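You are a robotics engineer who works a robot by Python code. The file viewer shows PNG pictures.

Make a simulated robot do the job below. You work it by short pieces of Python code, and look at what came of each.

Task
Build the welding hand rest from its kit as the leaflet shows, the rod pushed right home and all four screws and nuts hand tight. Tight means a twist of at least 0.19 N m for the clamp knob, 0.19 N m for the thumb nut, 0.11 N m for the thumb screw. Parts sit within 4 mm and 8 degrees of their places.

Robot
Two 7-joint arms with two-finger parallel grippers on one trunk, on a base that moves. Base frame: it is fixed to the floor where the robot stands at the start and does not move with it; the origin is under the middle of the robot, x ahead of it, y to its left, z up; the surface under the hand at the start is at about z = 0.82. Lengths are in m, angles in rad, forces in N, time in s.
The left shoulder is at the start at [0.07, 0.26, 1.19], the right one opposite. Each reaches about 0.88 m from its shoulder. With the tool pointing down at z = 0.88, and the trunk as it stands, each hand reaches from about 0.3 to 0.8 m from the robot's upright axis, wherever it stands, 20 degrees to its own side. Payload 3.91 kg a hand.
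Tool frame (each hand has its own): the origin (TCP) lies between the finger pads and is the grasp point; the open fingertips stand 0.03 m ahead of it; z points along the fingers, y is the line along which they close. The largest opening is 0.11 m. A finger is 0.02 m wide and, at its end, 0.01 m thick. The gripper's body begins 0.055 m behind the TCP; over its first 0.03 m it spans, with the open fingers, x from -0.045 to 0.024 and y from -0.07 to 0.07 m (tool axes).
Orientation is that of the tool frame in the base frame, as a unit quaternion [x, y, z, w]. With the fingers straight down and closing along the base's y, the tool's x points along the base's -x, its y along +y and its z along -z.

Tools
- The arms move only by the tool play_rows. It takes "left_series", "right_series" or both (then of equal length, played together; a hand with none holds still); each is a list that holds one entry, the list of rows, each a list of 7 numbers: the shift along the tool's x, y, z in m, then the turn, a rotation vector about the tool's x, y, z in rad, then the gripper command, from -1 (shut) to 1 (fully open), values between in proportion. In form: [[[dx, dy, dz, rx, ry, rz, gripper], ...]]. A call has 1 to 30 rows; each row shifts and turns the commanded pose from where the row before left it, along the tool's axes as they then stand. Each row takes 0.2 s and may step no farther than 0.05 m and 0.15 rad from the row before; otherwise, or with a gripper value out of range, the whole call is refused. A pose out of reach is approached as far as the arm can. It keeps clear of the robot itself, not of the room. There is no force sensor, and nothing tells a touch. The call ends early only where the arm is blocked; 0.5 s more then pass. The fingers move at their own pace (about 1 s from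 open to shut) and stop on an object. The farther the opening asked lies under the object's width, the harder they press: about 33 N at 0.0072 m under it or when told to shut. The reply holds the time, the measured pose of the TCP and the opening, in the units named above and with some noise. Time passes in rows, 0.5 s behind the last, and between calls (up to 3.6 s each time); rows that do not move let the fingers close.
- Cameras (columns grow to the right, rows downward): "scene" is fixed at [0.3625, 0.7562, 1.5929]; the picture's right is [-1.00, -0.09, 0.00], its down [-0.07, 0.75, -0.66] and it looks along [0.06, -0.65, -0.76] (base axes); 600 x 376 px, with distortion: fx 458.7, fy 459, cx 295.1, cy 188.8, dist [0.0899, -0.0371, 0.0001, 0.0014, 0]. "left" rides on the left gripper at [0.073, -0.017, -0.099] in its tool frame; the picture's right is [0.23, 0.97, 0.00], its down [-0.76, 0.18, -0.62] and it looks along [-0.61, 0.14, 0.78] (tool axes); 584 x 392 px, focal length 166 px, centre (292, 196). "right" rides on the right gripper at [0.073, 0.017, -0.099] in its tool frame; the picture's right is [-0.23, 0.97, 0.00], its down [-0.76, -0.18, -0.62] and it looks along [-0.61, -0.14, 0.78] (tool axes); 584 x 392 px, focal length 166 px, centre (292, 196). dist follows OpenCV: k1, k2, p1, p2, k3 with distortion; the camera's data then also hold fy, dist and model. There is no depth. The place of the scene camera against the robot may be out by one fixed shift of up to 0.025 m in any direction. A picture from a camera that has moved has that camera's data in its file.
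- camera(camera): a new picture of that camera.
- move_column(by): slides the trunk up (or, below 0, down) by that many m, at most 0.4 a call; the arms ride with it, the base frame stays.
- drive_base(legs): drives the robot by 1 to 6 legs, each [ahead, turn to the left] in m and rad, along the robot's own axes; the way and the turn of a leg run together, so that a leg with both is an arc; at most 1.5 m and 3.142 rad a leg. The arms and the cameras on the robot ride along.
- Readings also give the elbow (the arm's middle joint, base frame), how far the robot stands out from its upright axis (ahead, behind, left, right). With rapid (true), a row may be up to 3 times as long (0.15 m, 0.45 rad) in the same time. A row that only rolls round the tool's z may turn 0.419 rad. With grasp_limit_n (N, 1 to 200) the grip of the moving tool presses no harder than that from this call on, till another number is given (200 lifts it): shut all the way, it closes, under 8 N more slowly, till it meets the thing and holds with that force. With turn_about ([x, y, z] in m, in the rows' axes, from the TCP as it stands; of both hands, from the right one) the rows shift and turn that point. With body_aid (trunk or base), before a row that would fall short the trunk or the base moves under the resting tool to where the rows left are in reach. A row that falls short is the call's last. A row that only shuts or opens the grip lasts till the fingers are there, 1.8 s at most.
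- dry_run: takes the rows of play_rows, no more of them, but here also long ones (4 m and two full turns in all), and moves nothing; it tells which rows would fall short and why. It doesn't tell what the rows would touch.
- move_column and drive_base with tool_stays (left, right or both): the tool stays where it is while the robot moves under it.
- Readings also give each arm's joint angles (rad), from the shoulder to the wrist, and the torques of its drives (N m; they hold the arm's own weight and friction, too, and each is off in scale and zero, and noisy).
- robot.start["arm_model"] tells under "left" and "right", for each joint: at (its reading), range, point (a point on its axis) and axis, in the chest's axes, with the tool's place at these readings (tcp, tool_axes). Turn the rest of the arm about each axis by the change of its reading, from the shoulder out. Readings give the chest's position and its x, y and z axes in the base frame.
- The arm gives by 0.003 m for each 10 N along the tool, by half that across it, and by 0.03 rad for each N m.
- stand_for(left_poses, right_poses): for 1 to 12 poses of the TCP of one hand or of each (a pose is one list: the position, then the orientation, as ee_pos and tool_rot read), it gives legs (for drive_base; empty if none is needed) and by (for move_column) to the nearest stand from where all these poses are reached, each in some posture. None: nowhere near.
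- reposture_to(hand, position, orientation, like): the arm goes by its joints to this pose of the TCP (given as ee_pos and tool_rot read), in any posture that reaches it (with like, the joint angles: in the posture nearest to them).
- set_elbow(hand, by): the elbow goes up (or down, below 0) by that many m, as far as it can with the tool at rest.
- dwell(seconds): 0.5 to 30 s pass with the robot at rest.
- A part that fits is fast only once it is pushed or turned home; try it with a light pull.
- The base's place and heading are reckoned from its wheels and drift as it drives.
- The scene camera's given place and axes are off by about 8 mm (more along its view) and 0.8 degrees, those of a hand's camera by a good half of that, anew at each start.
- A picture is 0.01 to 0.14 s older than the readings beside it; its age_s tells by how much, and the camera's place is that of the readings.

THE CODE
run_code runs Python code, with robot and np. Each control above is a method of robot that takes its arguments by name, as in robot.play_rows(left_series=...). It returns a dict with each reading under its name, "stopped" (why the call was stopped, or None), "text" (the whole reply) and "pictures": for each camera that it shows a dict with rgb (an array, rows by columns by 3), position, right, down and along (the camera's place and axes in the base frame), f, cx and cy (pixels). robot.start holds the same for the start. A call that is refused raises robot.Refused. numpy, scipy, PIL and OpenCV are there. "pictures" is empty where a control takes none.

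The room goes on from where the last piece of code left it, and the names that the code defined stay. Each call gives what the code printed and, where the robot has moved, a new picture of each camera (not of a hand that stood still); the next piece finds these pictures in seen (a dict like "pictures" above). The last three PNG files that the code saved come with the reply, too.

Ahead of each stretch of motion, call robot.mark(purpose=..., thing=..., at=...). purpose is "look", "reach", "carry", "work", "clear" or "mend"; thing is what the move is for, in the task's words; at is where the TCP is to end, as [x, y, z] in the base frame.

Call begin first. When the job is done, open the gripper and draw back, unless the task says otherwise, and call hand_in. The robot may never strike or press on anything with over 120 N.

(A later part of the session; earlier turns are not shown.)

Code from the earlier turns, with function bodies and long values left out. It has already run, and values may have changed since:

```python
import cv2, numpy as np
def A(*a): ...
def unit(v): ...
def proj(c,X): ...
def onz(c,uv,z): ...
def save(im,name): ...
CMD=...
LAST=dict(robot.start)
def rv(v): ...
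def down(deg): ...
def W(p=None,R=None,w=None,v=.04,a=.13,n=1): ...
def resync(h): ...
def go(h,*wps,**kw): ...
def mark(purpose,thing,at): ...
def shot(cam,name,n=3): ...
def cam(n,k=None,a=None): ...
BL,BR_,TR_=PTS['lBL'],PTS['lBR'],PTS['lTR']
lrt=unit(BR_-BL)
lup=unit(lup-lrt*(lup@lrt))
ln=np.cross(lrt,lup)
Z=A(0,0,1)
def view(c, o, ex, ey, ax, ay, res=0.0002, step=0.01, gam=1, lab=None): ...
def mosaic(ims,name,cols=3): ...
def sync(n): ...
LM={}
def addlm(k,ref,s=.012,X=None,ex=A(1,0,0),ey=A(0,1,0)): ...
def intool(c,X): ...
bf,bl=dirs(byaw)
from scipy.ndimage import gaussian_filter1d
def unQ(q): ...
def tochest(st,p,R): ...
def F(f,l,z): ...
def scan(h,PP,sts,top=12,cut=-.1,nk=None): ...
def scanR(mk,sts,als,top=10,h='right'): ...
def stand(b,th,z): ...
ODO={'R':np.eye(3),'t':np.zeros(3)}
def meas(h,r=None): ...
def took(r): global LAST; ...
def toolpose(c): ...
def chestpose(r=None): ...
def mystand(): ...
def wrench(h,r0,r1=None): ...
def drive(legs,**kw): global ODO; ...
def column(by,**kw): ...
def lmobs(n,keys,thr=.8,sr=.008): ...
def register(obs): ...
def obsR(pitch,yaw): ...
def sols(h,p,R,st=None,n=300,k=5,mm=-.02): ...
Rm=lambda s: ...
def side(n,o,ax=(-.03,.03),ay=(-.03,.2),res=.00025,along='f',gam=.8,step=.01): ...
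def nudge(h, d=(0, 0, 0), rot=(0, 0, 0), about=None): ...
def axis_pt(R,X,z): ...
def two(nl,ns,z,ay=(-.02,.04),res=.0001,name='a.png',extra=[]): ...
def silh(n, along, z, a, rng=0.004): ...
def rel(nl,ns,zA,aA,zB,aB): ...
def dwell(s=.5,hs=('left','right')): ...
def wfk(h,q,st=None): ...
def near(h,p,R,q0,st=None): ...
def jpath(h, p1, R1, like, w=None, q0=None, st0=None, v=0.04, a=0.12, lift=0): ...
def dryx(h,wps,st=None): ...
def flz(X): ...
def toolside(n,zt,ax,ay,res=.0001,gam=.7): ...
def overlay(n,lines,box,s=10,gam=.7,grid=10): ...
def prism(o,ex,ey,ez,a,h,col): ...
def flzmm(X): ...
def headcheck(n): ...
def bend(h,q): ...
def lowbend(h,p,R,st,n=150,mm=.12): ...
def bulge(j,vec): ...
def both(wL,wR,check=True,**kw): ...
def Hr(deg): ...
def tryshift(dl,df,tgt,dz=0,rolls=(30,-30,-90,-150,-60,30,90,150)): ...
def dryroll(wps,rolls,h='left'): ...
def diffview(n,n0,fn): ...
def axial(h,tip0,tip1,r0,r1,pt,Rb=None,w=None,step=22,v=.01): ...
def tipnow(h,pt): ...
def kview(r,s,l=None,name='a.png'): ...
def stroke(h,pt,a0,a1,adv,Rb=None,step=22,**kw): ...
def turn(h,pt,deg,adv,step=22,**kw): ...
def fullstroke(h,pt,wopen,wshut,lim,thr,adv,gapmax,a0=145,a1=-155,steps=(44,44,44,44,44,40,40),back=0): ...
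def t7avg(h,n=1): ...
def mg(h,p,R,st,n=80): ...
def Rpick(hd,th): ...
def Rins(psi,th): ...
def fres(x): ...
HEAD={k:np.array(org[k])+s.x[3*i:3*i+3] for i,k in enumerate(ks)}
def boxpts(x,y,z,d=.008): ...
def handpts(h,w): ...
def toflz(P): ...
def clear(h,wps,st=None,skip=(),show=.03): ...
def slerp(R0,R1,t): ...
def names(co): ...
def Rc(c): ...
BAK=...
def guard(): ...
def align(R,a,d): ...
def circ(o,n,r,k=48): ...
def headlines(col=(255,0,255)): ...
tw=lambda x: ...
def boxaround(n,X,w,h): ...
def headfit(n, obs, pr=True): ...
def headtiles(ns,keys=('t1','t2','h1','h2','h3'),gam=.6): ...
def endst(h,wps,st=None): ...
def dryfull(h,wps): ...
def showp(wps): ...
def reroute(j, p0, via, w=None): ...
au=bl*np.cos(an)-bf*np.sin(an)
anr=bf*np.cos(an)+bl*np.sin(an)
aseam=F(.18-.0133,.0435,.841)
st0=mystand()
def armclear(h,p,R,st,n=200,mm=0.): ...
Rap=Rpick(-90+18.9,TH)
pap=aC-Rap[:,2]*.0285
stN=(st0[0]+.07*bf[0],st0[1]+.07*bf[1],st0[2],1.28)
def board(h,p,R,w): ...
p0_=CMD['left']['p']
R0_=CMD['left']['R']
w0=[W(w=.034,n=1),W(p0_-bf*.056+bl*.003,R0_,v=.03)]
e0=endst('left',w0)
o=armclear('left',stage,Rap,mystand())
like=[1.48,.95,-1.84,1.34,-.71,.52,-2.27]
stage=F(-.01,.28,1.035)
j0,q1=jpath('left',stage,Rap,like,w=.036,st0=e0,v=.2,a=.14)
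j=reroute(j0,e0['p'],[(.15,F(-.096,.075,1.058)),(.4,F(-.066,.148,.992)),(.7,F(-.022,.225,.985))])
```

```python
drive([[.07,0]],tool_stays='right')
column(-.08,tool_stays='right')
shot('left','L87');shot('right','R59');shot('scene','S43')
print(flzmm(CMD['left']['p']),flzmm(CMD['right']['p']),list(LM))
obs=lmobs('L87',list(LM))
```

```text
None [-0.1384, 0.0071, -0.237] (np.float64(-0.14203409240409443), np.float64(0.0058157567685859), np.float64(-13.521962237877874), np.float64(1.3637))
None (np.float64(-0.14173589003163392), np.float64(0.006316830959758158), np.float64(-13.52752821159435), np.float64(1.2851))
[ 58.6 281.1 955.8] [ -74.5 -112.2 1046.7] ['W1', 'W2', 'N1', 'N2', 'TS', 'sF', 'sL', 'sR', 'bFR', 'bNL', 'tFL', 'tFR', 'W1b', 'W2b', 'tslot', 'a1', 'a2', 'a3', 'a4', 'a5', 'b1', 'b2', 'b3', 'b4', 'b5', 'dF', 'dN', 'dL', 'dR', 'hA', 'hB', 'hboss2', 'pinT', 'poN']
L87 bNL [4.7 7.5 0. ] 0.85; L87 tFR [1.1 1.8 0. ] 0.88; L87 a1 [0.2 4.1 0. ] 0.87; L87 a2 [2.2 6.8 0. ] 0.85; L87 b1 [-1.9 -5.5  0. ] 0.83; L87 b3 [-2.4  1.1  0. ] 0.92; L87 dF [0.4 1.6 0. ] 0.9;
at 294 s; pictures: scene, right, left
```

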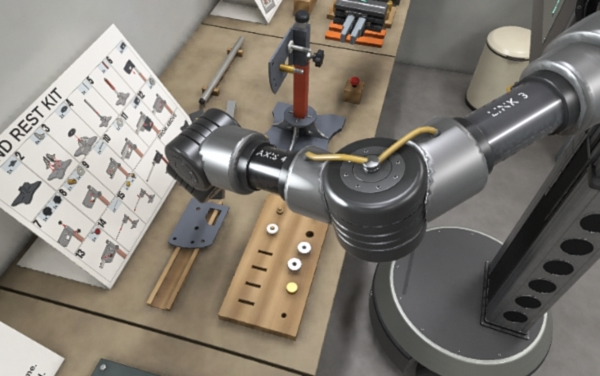

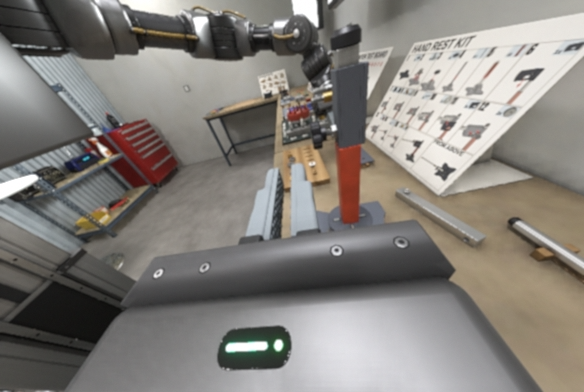

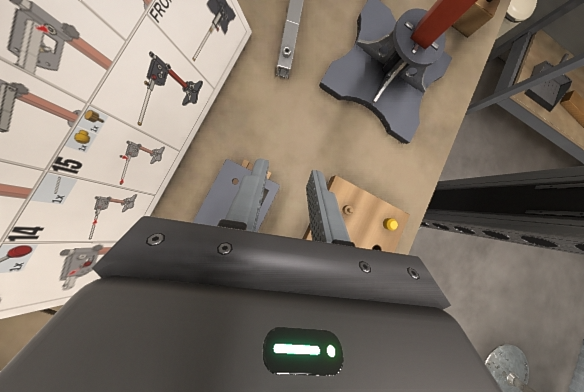

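```python
c86=cam('L86');c58=cam('R58')
new={'fA':onz(c86,(280,96),.828),'fB':onz(c86,(355,136),.828),'fC':onz(c86,(321,22),.828),'aE':aseam+au*.07,'aS':aseam,'cp':A(.5941,.2128,.836),'tc':onz(c86,(292,166),.838)}
for k,X in new.items(): addlm('n_'+k,'L86',s=.016,X=X)
addlm('r_cap','R58',s=.02,X=F(0,-.016,1.125),ex=bf,ey=Z);addlm('r_knob','R58',s=.02,X=F(-.03,0,1.046),ex=bf,ey=Z);addlm('r_sl','R58',s=.02,X=F(0,-.016,1.028),ex=bf,ey=Z)
addlm('r_armend','R58',s=.02,X=aseam-au*.092);addlm('r_armL','R58',s=.02,X=aseam+au*.06)
obs=lmobs('L87',['n_'+k for k in new],thr=.85)+lmobs('R59',['r_cap','r_knob','r_sl','r_armend','r_armL'],thr=.85)
ODO_bak={'R':ODO['R'].copy(),'t':ODO['t'].copy()}
```

```text
L87 n_fA [0.4 1.9 0. ] 0.97; L87 n_fB [0.4 0.9 0. ] 0.98; L87 n_aE [0.9 2.1 0. ] 0.91; L87 n_aS [0.2 2.6 0. ] 0.92; L87 n_cp [-0.3  1.1  0. ] 0.91; 
R59 r_cap [-0.4  0.1 -0.4] 0.97; R59 r_knob [-0.4  0.1 -0.3] 0.92; R59 r_sl [-0.6  0.1 -0. ] 0.99; R59 r_armend [-1.4 -0.9  0. ] 0.99; R59 r_armL [-1.  -0.5  0. ] 0.9;
at 294 s; pictures: none, as the robot has not moved
```

```python
register(obs);resync('left');resync('right')
hov=pap-Rap[:,2]*.035
wps=[W(F(.11,.185,.915),Rap,w=.038),W(hov,Rap,w=.038,v=.03)]
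clear('left',wps+[W(pap,Rap)]);print(board('left',hov,Rap,.038),board('left',wps[0]['p'],Rap,.038))
if dryfull('left',wps+[W(pap,Rap)]):
    go('left',*wps);shot('left','L88');shot('scene','S44')
    ims=[view(n,aseam,-au,anr,(-.085,.105),(-.025,.025),.00016,.01,.8) for n in ['L69','L88']]
    save(np.vstack(ims),'a.png')
```

```text
drift [ 0.1 -0.6] -0.04 [0.2 0.3 0.6 0.4 0.2 0.1 0.  0.3 0.5 0.1] [array([-0.3, -0.4,  0.6]), array([0.3, 0.4, 0.3])]
8 rows; {'finger-foot': (22, 7), 'finger-table': (3, 7)}
{'finger': 48, 'body': 52, 'cam': 104, 'wrist': 109} {'finger': 90, 'body': 94, 'cam': 146, 'wrist': 152}
  dry 8 every row is in reach
left t=295.7 p [0.569  0.0314 0.8816] dp mm [-2.3 -0.9  2. ] dR deg [-0.26  0.02 -0.01] gap 0.0379 q [ 1.24  0.45 -1.57  0.87 -0.78  0.39 -2.36] tq [23.2, 2.19, 5.29, -1.5, 1.4, 0.19, -0.13] ch 1.2851
at 296 s; pictures: scene, right, left, a.png
```

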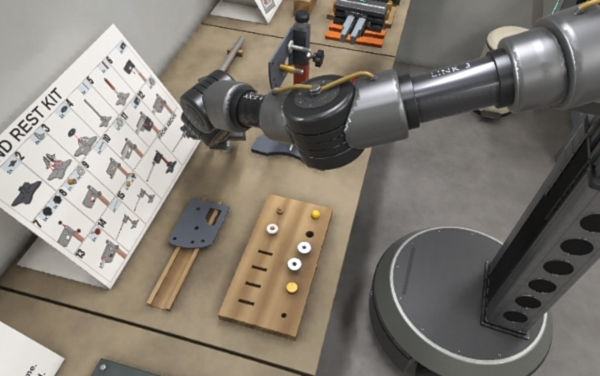

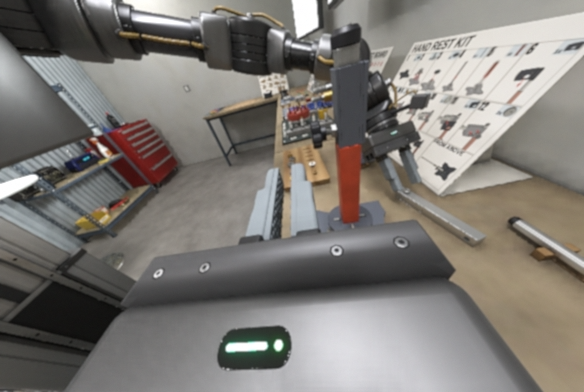

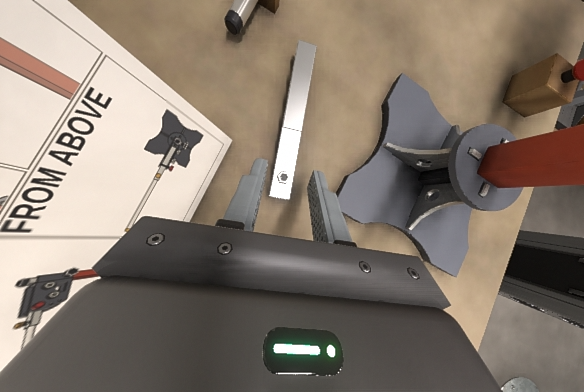

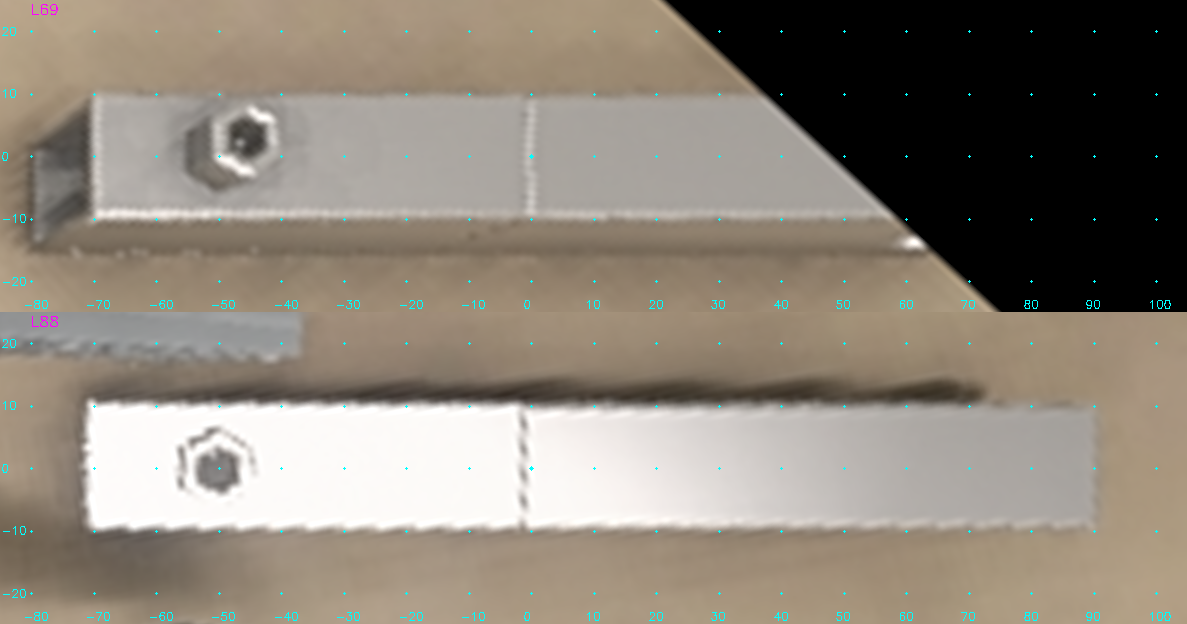

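```python
aseam=aseam+au*.0012+anr*.0004
aC=aseam+au*.029;aC[2]=.8315;pap=aC-Rap[:,2]*.0285
sync('L88')
go('left',W(pap-Rap[:,2]*.008,Rap,w=.034,v=.02),W(pap,Rap,w=.034,v=.008))
shot('left','L89');shot('right','R60');c=cam('L89');print(np.round(intool(c,aC)*1e3,1),flzmm(c['p']),flzmm(pap))
ims=[view(n,aseam,-au,anr,(-.085,.105),(-.025,.025),.00016,.01,.8) for n in ['L88','L89']]
save(np.vstack(ims),'a.png')
```

```text
sync left [-2.  -0.8  2.5] [-0.24 -0.02 -0.09]
left t=297.4 p [0.5754 0.0113 0.8503] dp mm [ 1.9  0.2 -3. ] dR deg [0.28 0.07 0.06] gap 0.0337 q [ 1.21  0.33 -1.63  0.66 -0.74  0.47 -2.39] tq [24.76, 1.42, 3.99, -1.21, 1.24, 0.19, -0.13] ch 1.2851
[ 1.5  2.  27.2] [153.2  90.4 851.4] [151.4  89.5 853.3]
at 297 s; pictures: scene, left, a.png
```

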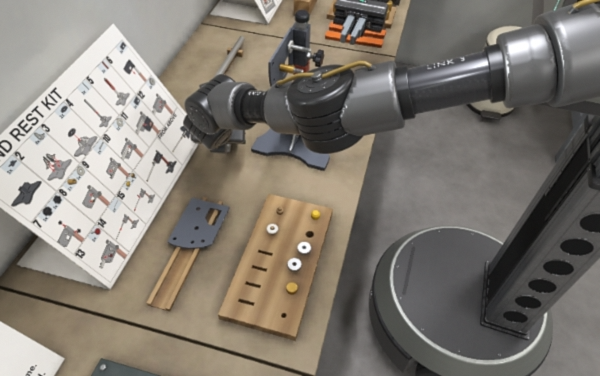

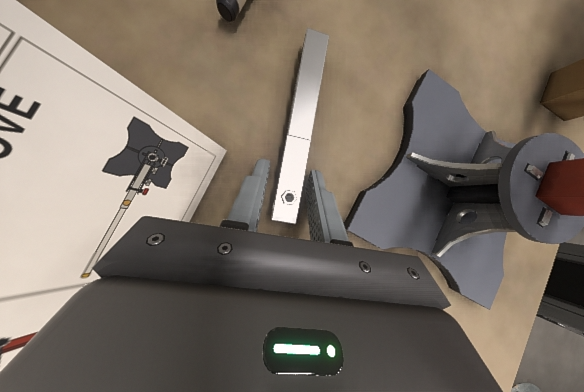

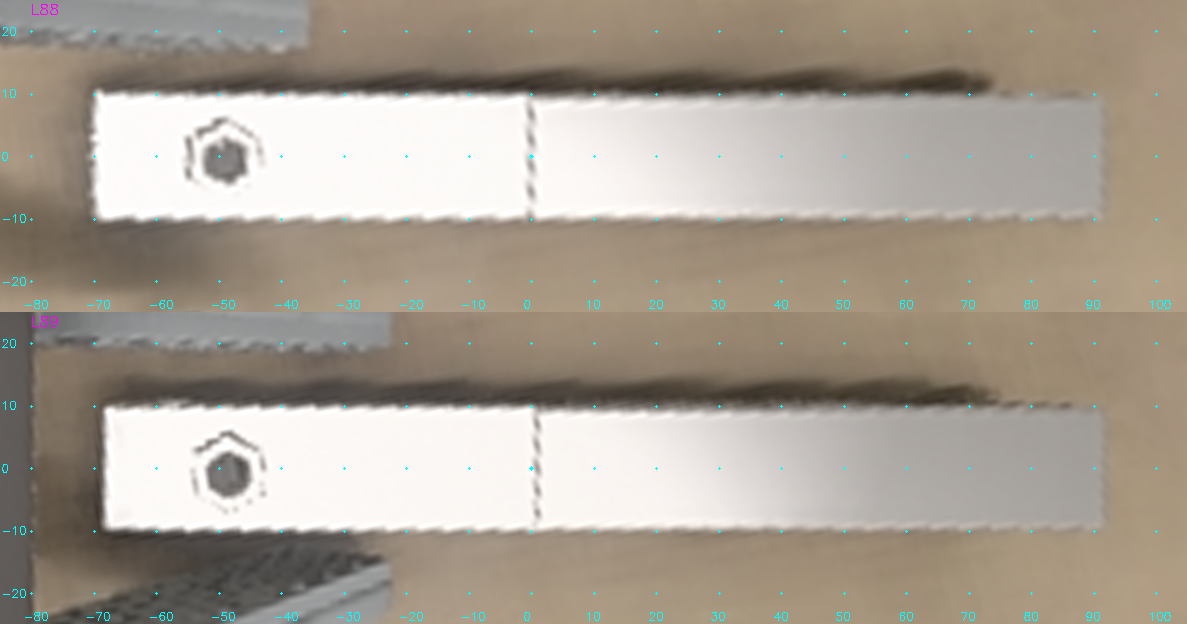

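```python
go('left',W(CMD['left']['p']+Rap[:,1]*.0018,Rap,w=.027),W(w=0.,n=1),grasp_limit_n=200)
shot('left','L90');r0=dict(LAST)
ims=[view(n,aseam,-au,anr,(-.085,.105),(-.025,.025),.00016,.01,.8) for n in ['L89','L90']]
save(np.vstack(ims),'a.png');print(flzmm(cam('L90')['p']))
```

```text
left t=298.1 p [0.574  0.0117 0.8513] dp mm [ 2.3  0.8 -2. ] dR deg [0.28 0.07 0.06] gap 0.0197 q [ 1.21  0.33 -1.63  0.67 -0.74  0.46 -2.39] tq [24.1, 0.73, 3.52, -2.27, 1.31, 0.35, -0.15] ch 1.2852
[151.9  90.2 851.5]
at 298 s; pictures: scene, left, a.png
```

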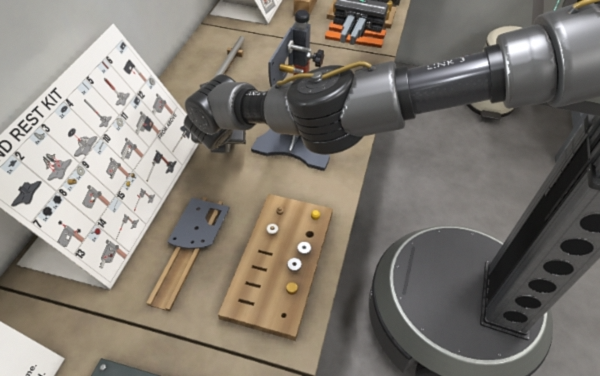

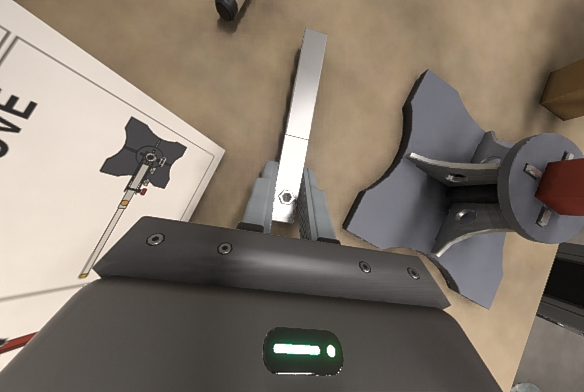

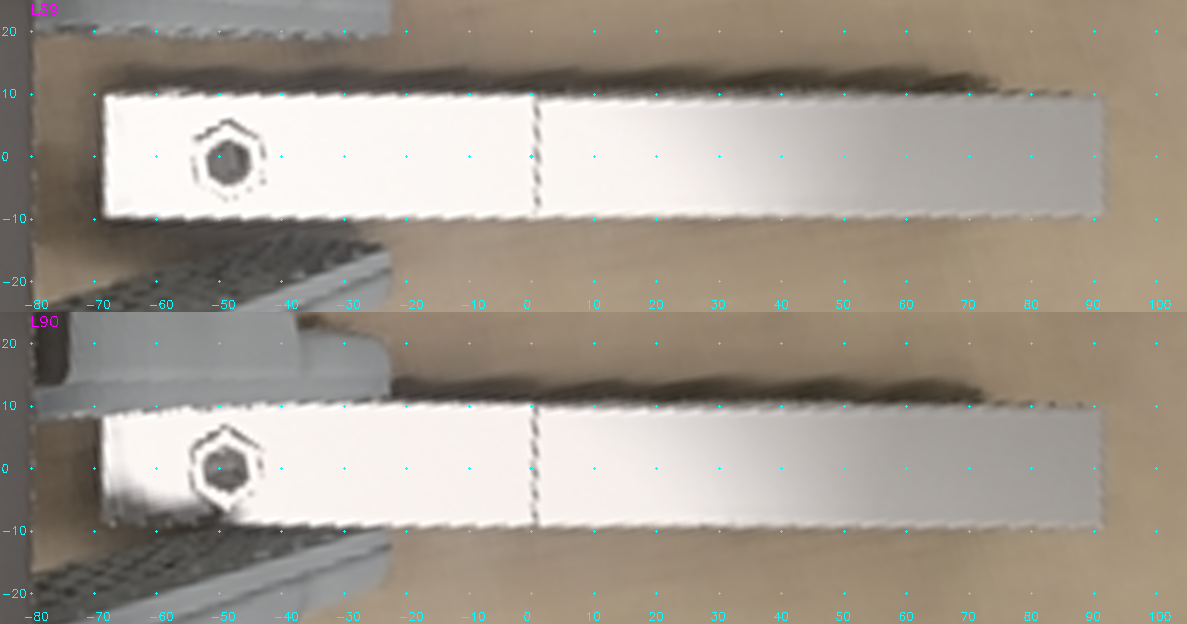

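```python
c=cam('L90')
a_s=intool(c,aseam-au*.0011+anr*.0005-Z*.0015);a_s[1]=0;a_u=c['R'].T@au;a_u[1]=0;a_u=unit(a_u);a_up=np.cross(a_u,A(0,1,0));a_up=a_up if (c['R']@a_up)[2]>0 else -a_up;a_n=np.cross(a_u,a_up)
print(np.round(a_s*1e3,1),np.round(a_u,3),np.round(a_up,3),np.round(a_n,3))
def armframe():
    global a_piv,a_far
    a_piv=a_s-a_u*.08-a_up*.01;a_far=a_piv+a_n*.01
armframe()
def Rarm(tilt):  # tool orientation that puts the held arm along +l, left end up by tilt
    return rv(bf*np.radians(tilt))@np.array([bl,Z,bf]).T@np.array([a_u,a_up,a_n])
HELD={}
_hp=BAK['handpts']
def handpts(h,w):
    o=_hp(h,max(w,HELD.get(h,(0,None))[0]))
    if h in HELD:o['held']=HELD[h][1]
    return o
HELD['left']=(.02,a_s+boxpts((-.092,.07),(-.02,0),(-.01,.01),.005)@np.array([a_u,a_up,a_n]))
Ra=Rarm(3);R0_=CMD['left']['R'];p0_=CMD['left']['p']
hvA=F(-.044,.0413,1.0882)-Ra@a_far
wps=[W(p0_+Z*.02+bl*.004,R0_,v=.02),W(F(.09,.19,.93),slerp(R0_,Ra,.6)),W(F(0,.205,.995),Ra),W(F(-.05,.195,1.04),Ra),W(hvA+bl*.008-Z*.015-bf*.006,Ra),W(hvA,Ra,v=.015)]
print(flzmm(hvA));clear('left',wps);print(board('left',wps[0]['p'],R0_,.02))
fin=[W(F(.011,.0413,1.0882)-Ra@a_far,Ra)];clear('left',wps+fin);dryfull('left',wps+fin)
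```

```text
[29.9  0.  40.5] [-0.769  0.    -0.639] [ 0.639  0.    -0.769] [ 0. -1. -0.]
[ -54.   168.9 1116.9]
15 rows; {'finger-table': (14, 0), 'held-table': (11, 0), 'held-knob': (17, 13), 'held-stud2': (12, 14), 'held-stud1': (11, 14)}
{'finger': 48, 'body': 45, 'cam': 97, 'wrist': 102, 'held': 26}
17 rows; {'finger-table': (14, 0), 'held-table': (11, 0), 'held-knob': (17, 13), 'held-stud2': (5, 15), 'held-stud1': (0, 15), 'finger-plate': (7, 16), 'held-plate': (2, 16), 'held-post': (13, 16)}
  dry 17 every row is in reach
at 298 s; pictures: scene
```

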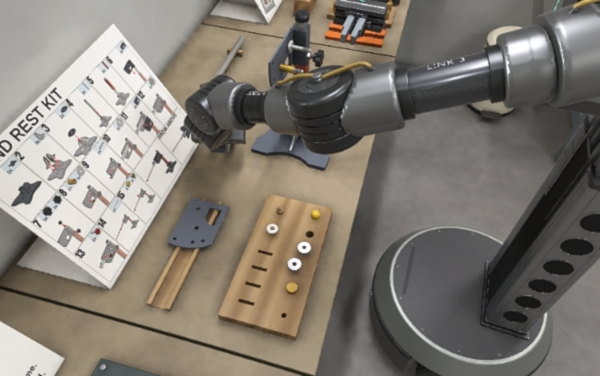

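```python
mark('carry','grey arm',fin[0]['p'])
go('left',wps[0],quiet=True)
shot('left','L91')
def armview(n,gam=.8):
    c=cam(n);return view(c,c['p']+c['R']@a_s,-c['R']@a_u,c['R']@a_n,(-.085,.105),(-.02,.02),.00016,.01,gam,n)
pa=proj(cam('L90'),cam('L90')['p']+cam('L90')['R']@(a_s-a_u*.092));print(pa)
def endrow(n):
    im=armview(n,1).astype(float)[95:155,int(.16/.00016):].mean(0);g=np.linalg.norm(np.gradient(gaussian_filter1d(im,4,axis=0),axis=0),axis=1);return (np.argmax(g[15:-15])+15)*.16+75
e90,e91=endrow('L90'),endrow('L91');print(e90,e91);wrench('left',r0)
if abs(e91-e90)<5:
    go('left',*wps[1:])
    shot('left','L92');shot('right','R61');shot('scene','S45')
    save(np.vstack([armview('L90'),armview('L91'),armview('L92'),side('R61',F(-.032,.0413,1.0882),(-.095,.095),(-.03,.03),.00016,'l',step=.005)]),'a.png')
else: save(np.vstack([armview('L90'),armview('L91')]),'a.png')
```

```text
[315.4636  30.395 ]
91.64 91.48
applied F(f,l,z) [-1.1 -0.2  2.7] M [ 0.04 -0.08  0.11]
left t=302.1 p [0.3944 0.1376 1.1163] dp mm [ 1.2  0.2 -0.6] dR deg [ 0.45 -0.01  0.02] gap 0.0196 q [ 1.61  1.   -1.44  1.92 -1.18  0.44 -2.08] tq [17.2, 0.73, 7.58, -1.88, 1.72, 0.12, -0.17] ch 1.2851
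at 302 s; pictures: scene, left, a.png
```

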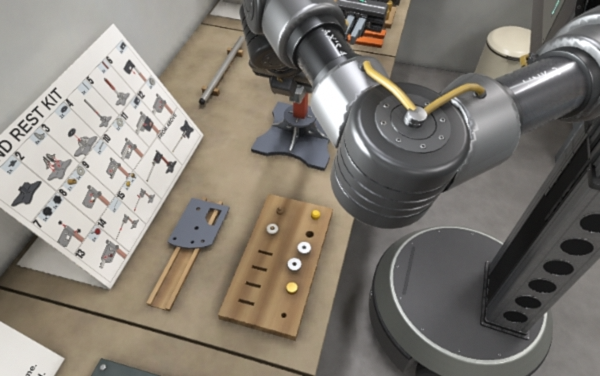

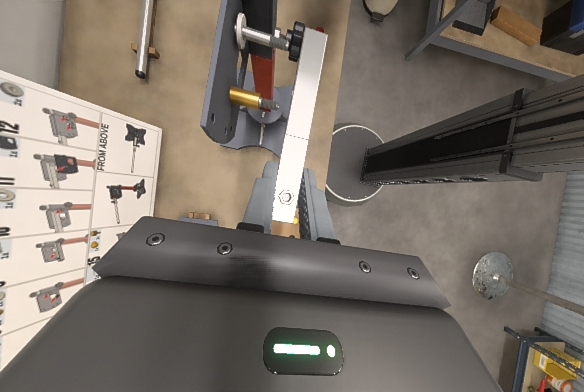

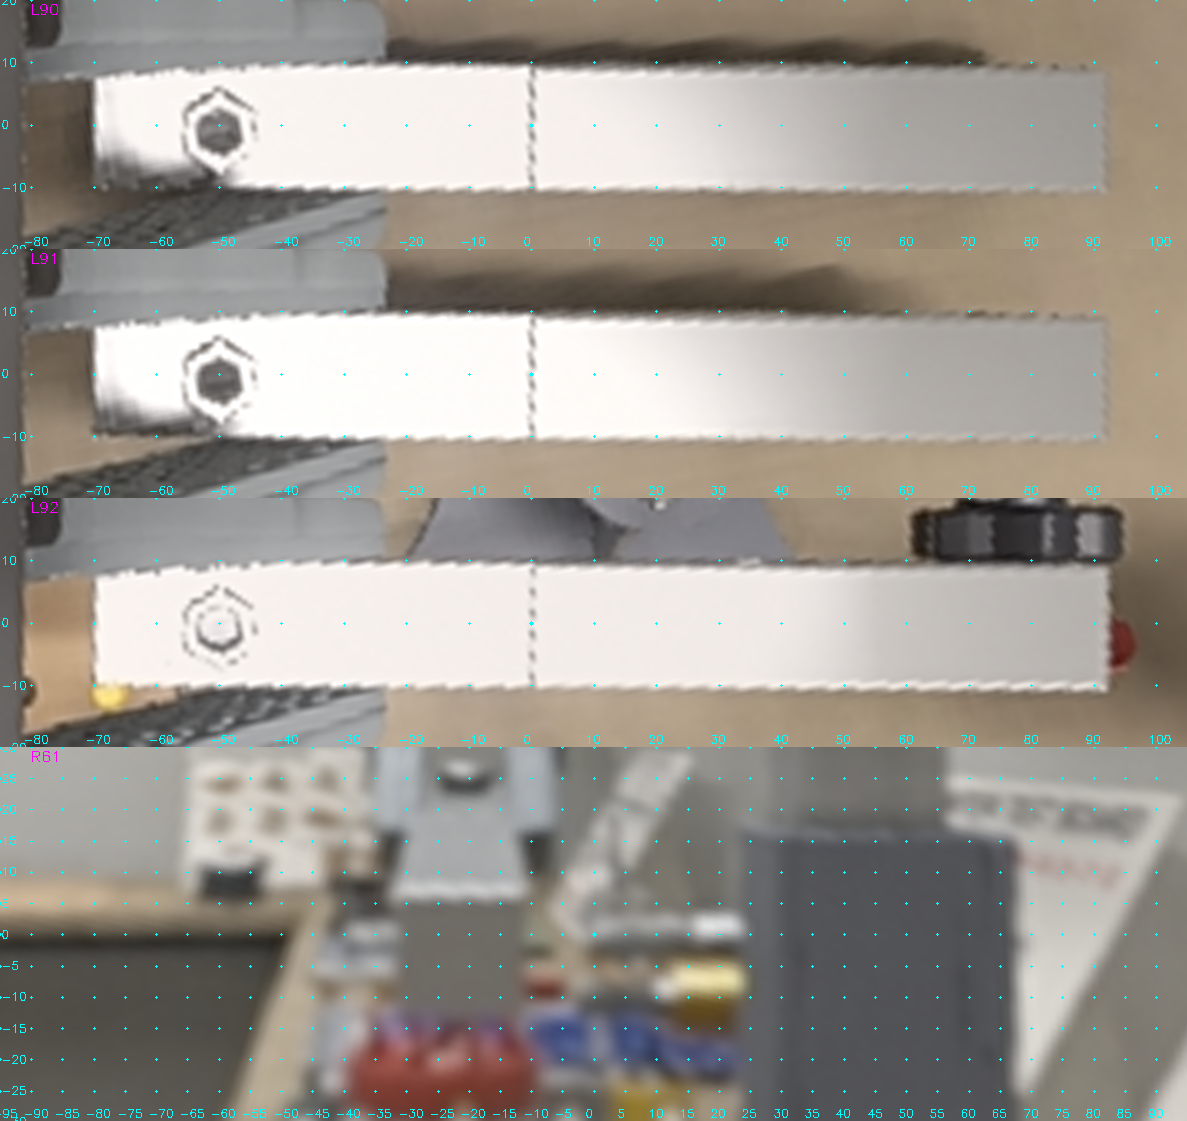

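```python
def armlines(n):
    c=cam(n);tw=lambda x:c['p']+c['R']@x;e=a_s-a_u*.092
    sq=[tw(e+a_n*i*.01-a_up*j*.02) for i,j in((1,0),(-1,0),(-1,1),(1,1),(1,0))]
    return [(sq,(0,255,0)),([tw(a_s+a_n*.01+a_u*t) for t in(-.092,.07)],(0,255,0)),([tw(a_s-a_n*.01+a_u*t) for t in(-.092,.07)],(0,255,0)),(circ(tw(a_far),c['R']@a_n,.0043),(0,255,255))]
def studlines():
    out=[]
    for k in('t1','t2'):
        t=F(*HEAD[k]);out+=[(circ(t,bf,.0031),(255,0,255)),(circ(t+bf*.001,bf,.004),(255,0,255))]
    t=F(*HEAD['t2'])-Z*.0003;out+=[(circ(t+bf*.020,bf,.0065),(255,0,255)),(circ(t+bf*.046,bf,.0065),(255,0,255))]
    out+=[(circ(F(*HEAD[k])-bf*.002,bf,.0039),(255,0,255)) for k in('h1','h2','h3')]
    return out
c=cam('L92');print(flzmm(c['p']+c['R']@a_far),flzmm(c['position']))
L=armlines('L92')+studlines()
mosaic([overlay('L92',L,(200,10,335,145),s=7,grid=0),overlay('R61',L,boxaround('R61',F(-.04,.04,1.085),28,22),s=12,grid=0)],'a.png')
```

```text
[ -41.9   41.7 1087.1] [ -36.9  166.2 1238.4]
at 302 s; pictures: a.png
```

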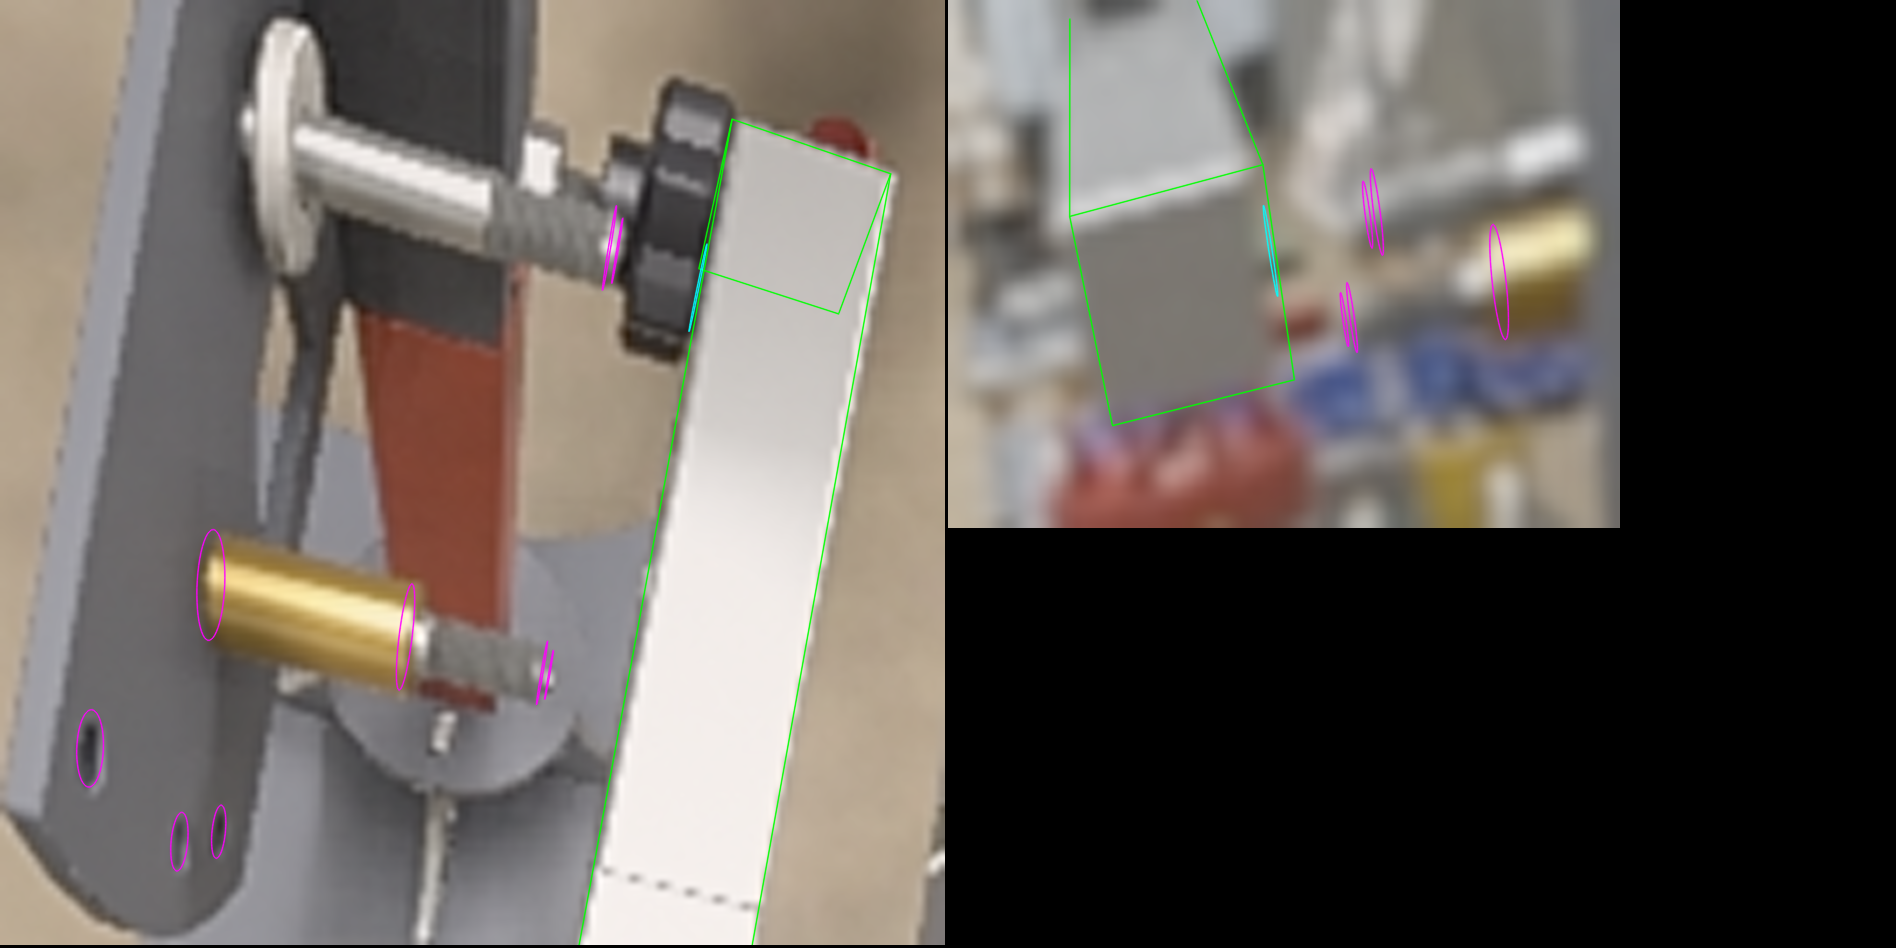

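```python
sync('L92');p1,R1=nudge('left',(7.5,-.4,1.3))
go('left',W(p1,R1,v=.005));r0=dict(LAST)
shot('left','L93');shot('right','R62')
c=cam('L93');print(flzmm(c['p']+c['R']@a_far))
L=armlines('L93')+studlines()
mosaic([overlay('L93',L,(260,15,335,75),s=11,grid=0),overlay('R62',L,boxaround('R62',F(-.04,.04,1.085),24,20),s=16,grid=0)],'a.png')
```

```text
sync left [ 2.  -0.3 -0.2] [ 0.41 -0.01  0.06]
left t=302.9 p [0.4028 0.1366 1.1167] dp mm [ 0.4  1.7 -1.3] dR deg [ 0.03 -0.1   0.16] gap 0.0196 q [ 1.61  0.98 -1.44  1.89 -1.18  0.44 -2.1 ] tq [18.55, -0.65, 7.84, -2.74, 1.58, 0.3, -0.16] ch 1.2851
[ -34.3   42.3 1087.3]
at 303 s; pictures: scene, left, a.png
```

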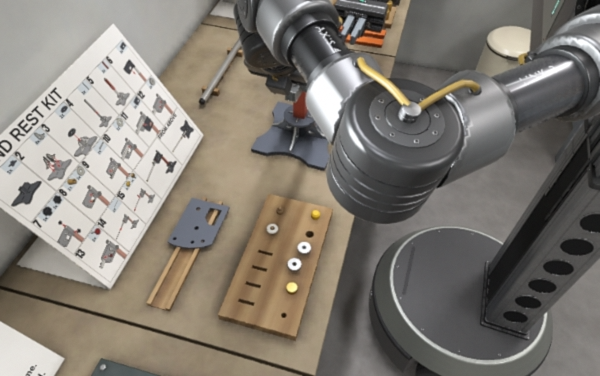

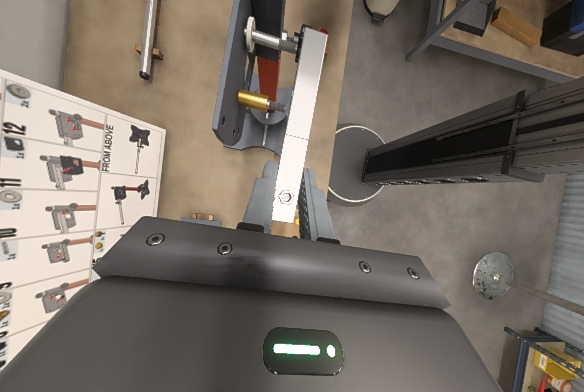

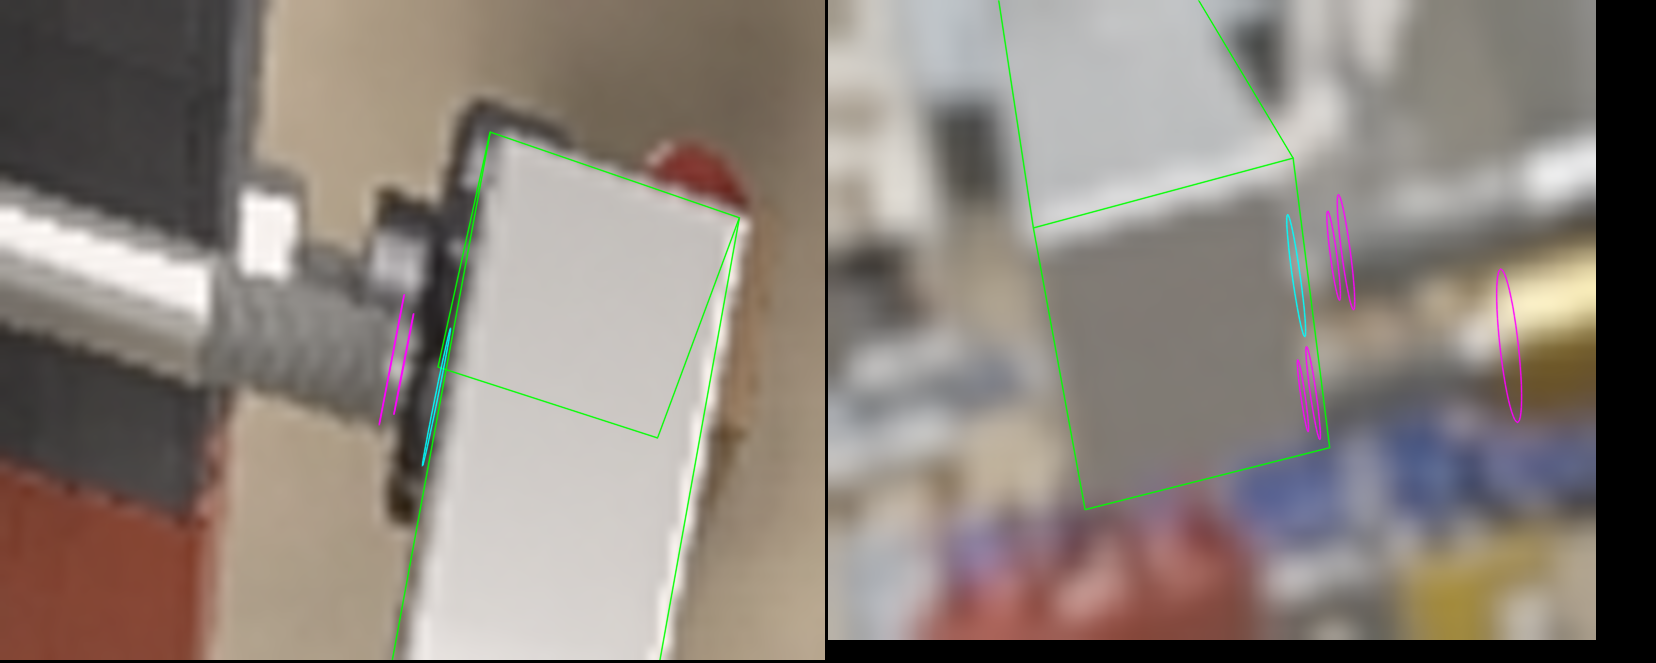

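```python
sync('L93');p1,R1=nudge('left',(.7,-.7,1.1))
go('left',W(p1,R1,v=.005));r0=dict(LAST)
shot('left','L94');shot('right','R63')
c=cam('L94');print(flzmm(c['p']+c['R']@a_far))
L=armlines('L94')+studlines()
mosaic([overlay('L94',L,(260,15,335,75),s=11,grid=0),overlay('R63',L,boxaround('R62',F(-.04,.04,1.085),24,20),s=16,grid=0)],'a.png')
```

```text
sync left [ 0.1  1.  -1.1] [-0.01 -0.04  0.11]
left t=303.4 p [0.4028 0.1337 1.1175] dp mm [-0.3 -1.3 -0.5] dR deg [ 0.04 -0.06  0.06] gap 0.0196 q [ 1.62  0.98 -1.44  1.88 -1.19  0.44 -2.1 ] tq [18.2, -1.02, 7.35, -2.18, 1.54, 0.28, -0.15] ch 1.2851
[ -33.7   40.3 1088.6]
at 303 s; pictures: scene, a.png
```

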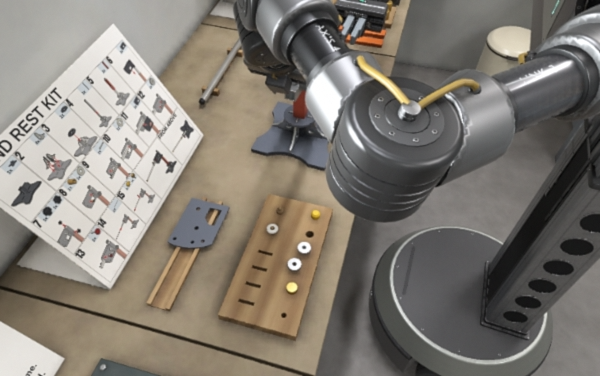

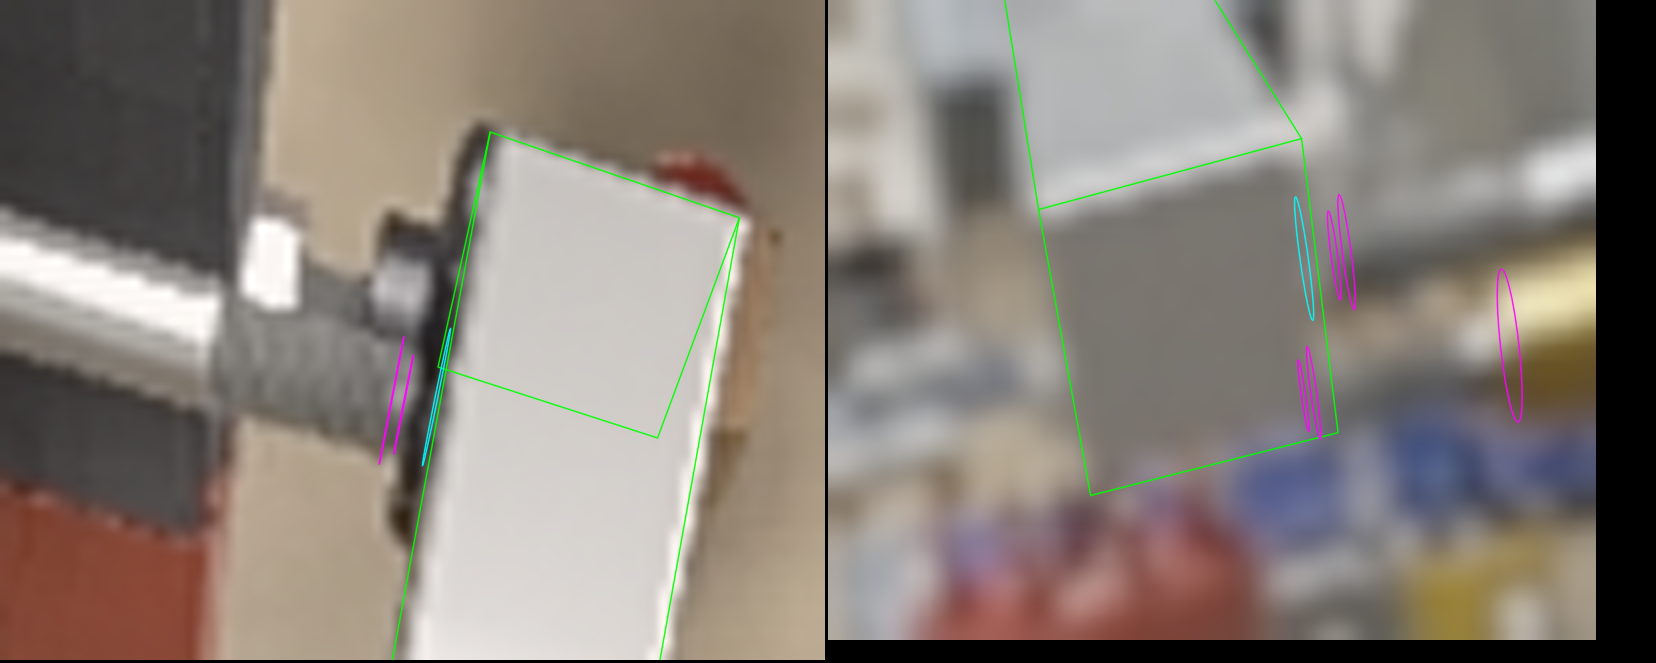

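```python
p1,R1=nudge('left',(7,-.2,-.3))
go('left',W(p1,R1,v=.002));wrench('left',r0)
shot('left','L95');shot('right','R64')
c=cam('L95');print(flzmm(c['p']+c['R']@a_far))
L=armlines('L95')+studlines()
mosaic([overlay('L95',L,(250,15,335,75),s=10,grid=0),overlay('R64',L,boxaround('R62',F(-.04,.04,1.085),24,20),s=16,grid=0)],'a.png')
```

```text
left t=304.4 p [0.4067 0.1344 1.1177] dp mm [-3.   1.2 -0. ] dR deg [-0.11  0.24 -0.63] gap 0.0196 q [ 1.62  0.96 -1.44  1.85 -1.19  0.46 -2.12] tq [18.9, -0.46, 7.77, -3.66, 1.96, -0.32, 0.16] ch 1.2852
applied F(f,l,z) [3.9 0.5 0.5] M [-0.06  0.19  0.24]
[ -30.7   41.1 1088.9]
at 304 s; pictures: scene, right, left, a.png
```

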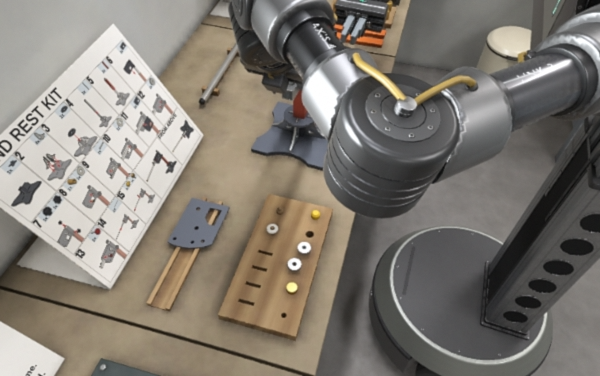

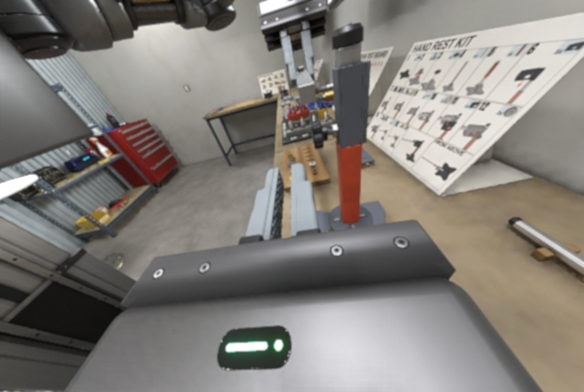

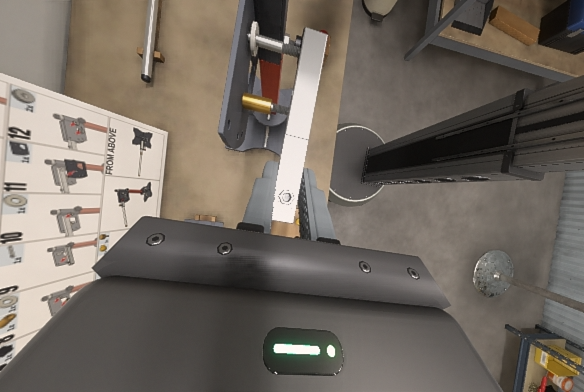

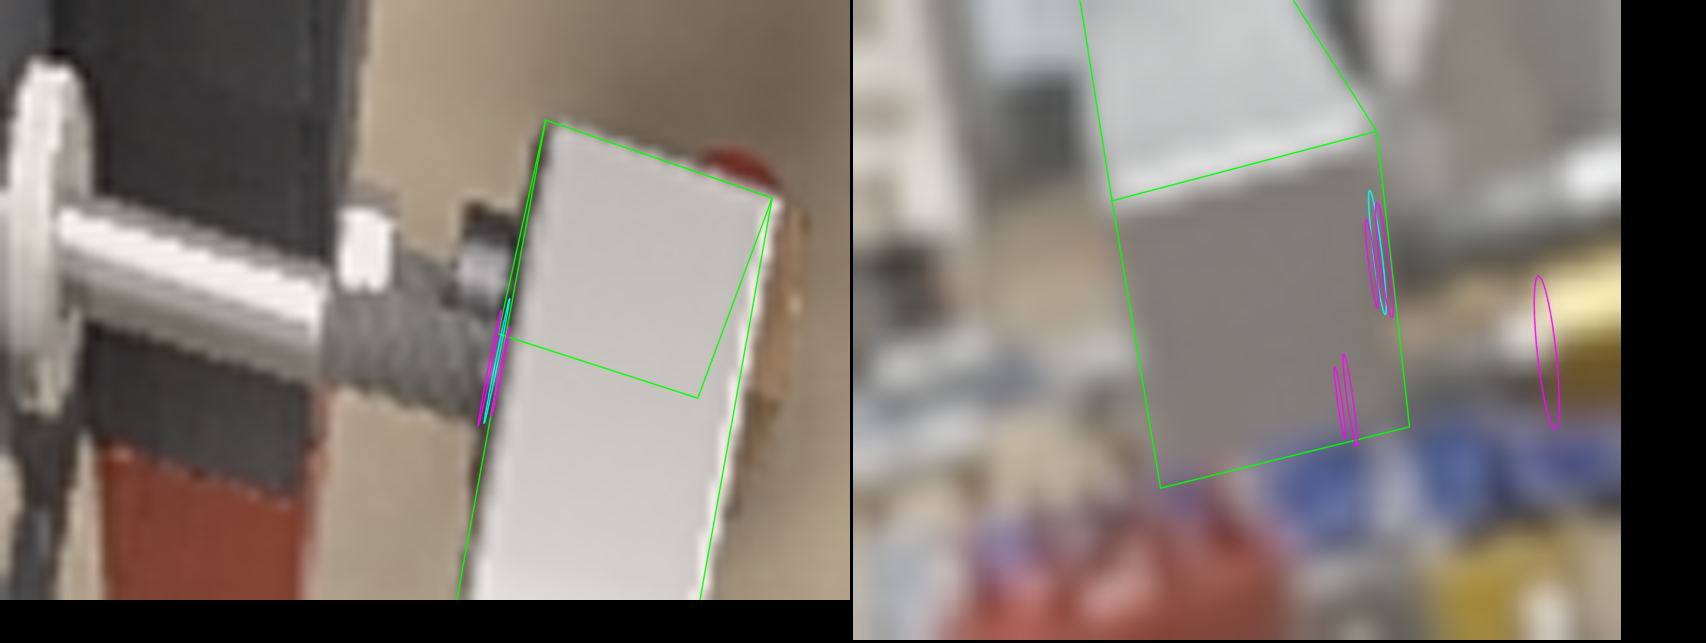

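```python
p1,R1=nudge('left',(0,-.6,-.9))
go('left',W(p1,R1,v=.002));wrench('left',r0)
shot('left','L96');shot('right','R65')
c=cam('L96');print(flzmm(c['p']+c['R']@a_far))
L=armlines('L96')+studlines()
mosaic([overlay('L96',L,(250,15,335,75),s=10,grid=0),overlay('R65',L,boxaround('R62',F(-.04,.04,1.085),24,20),s=16,grid=0)],'a.png')
```

```text
left t=304.7 p [0.4069 0.1342 1.1176] dp mm [-2.7  1.6  0.8] dR deg [-0.14  0.22 -0.72] gap 0.0196 q [ 1.62  0.96 -1.44  1.85 -1.2   0.46 -2.13] tq [18.52, -0.77, 7.46, -3.88, 1.99, -0.54, 0.07] ch 1.2851
applied F(f,l,z) [ 5.1  0.2 -1. ] M [-0.05  0.16  0.15]
[ -30.6   40.9 1088.7]
at 305 s; pictures: scene, a.png
```

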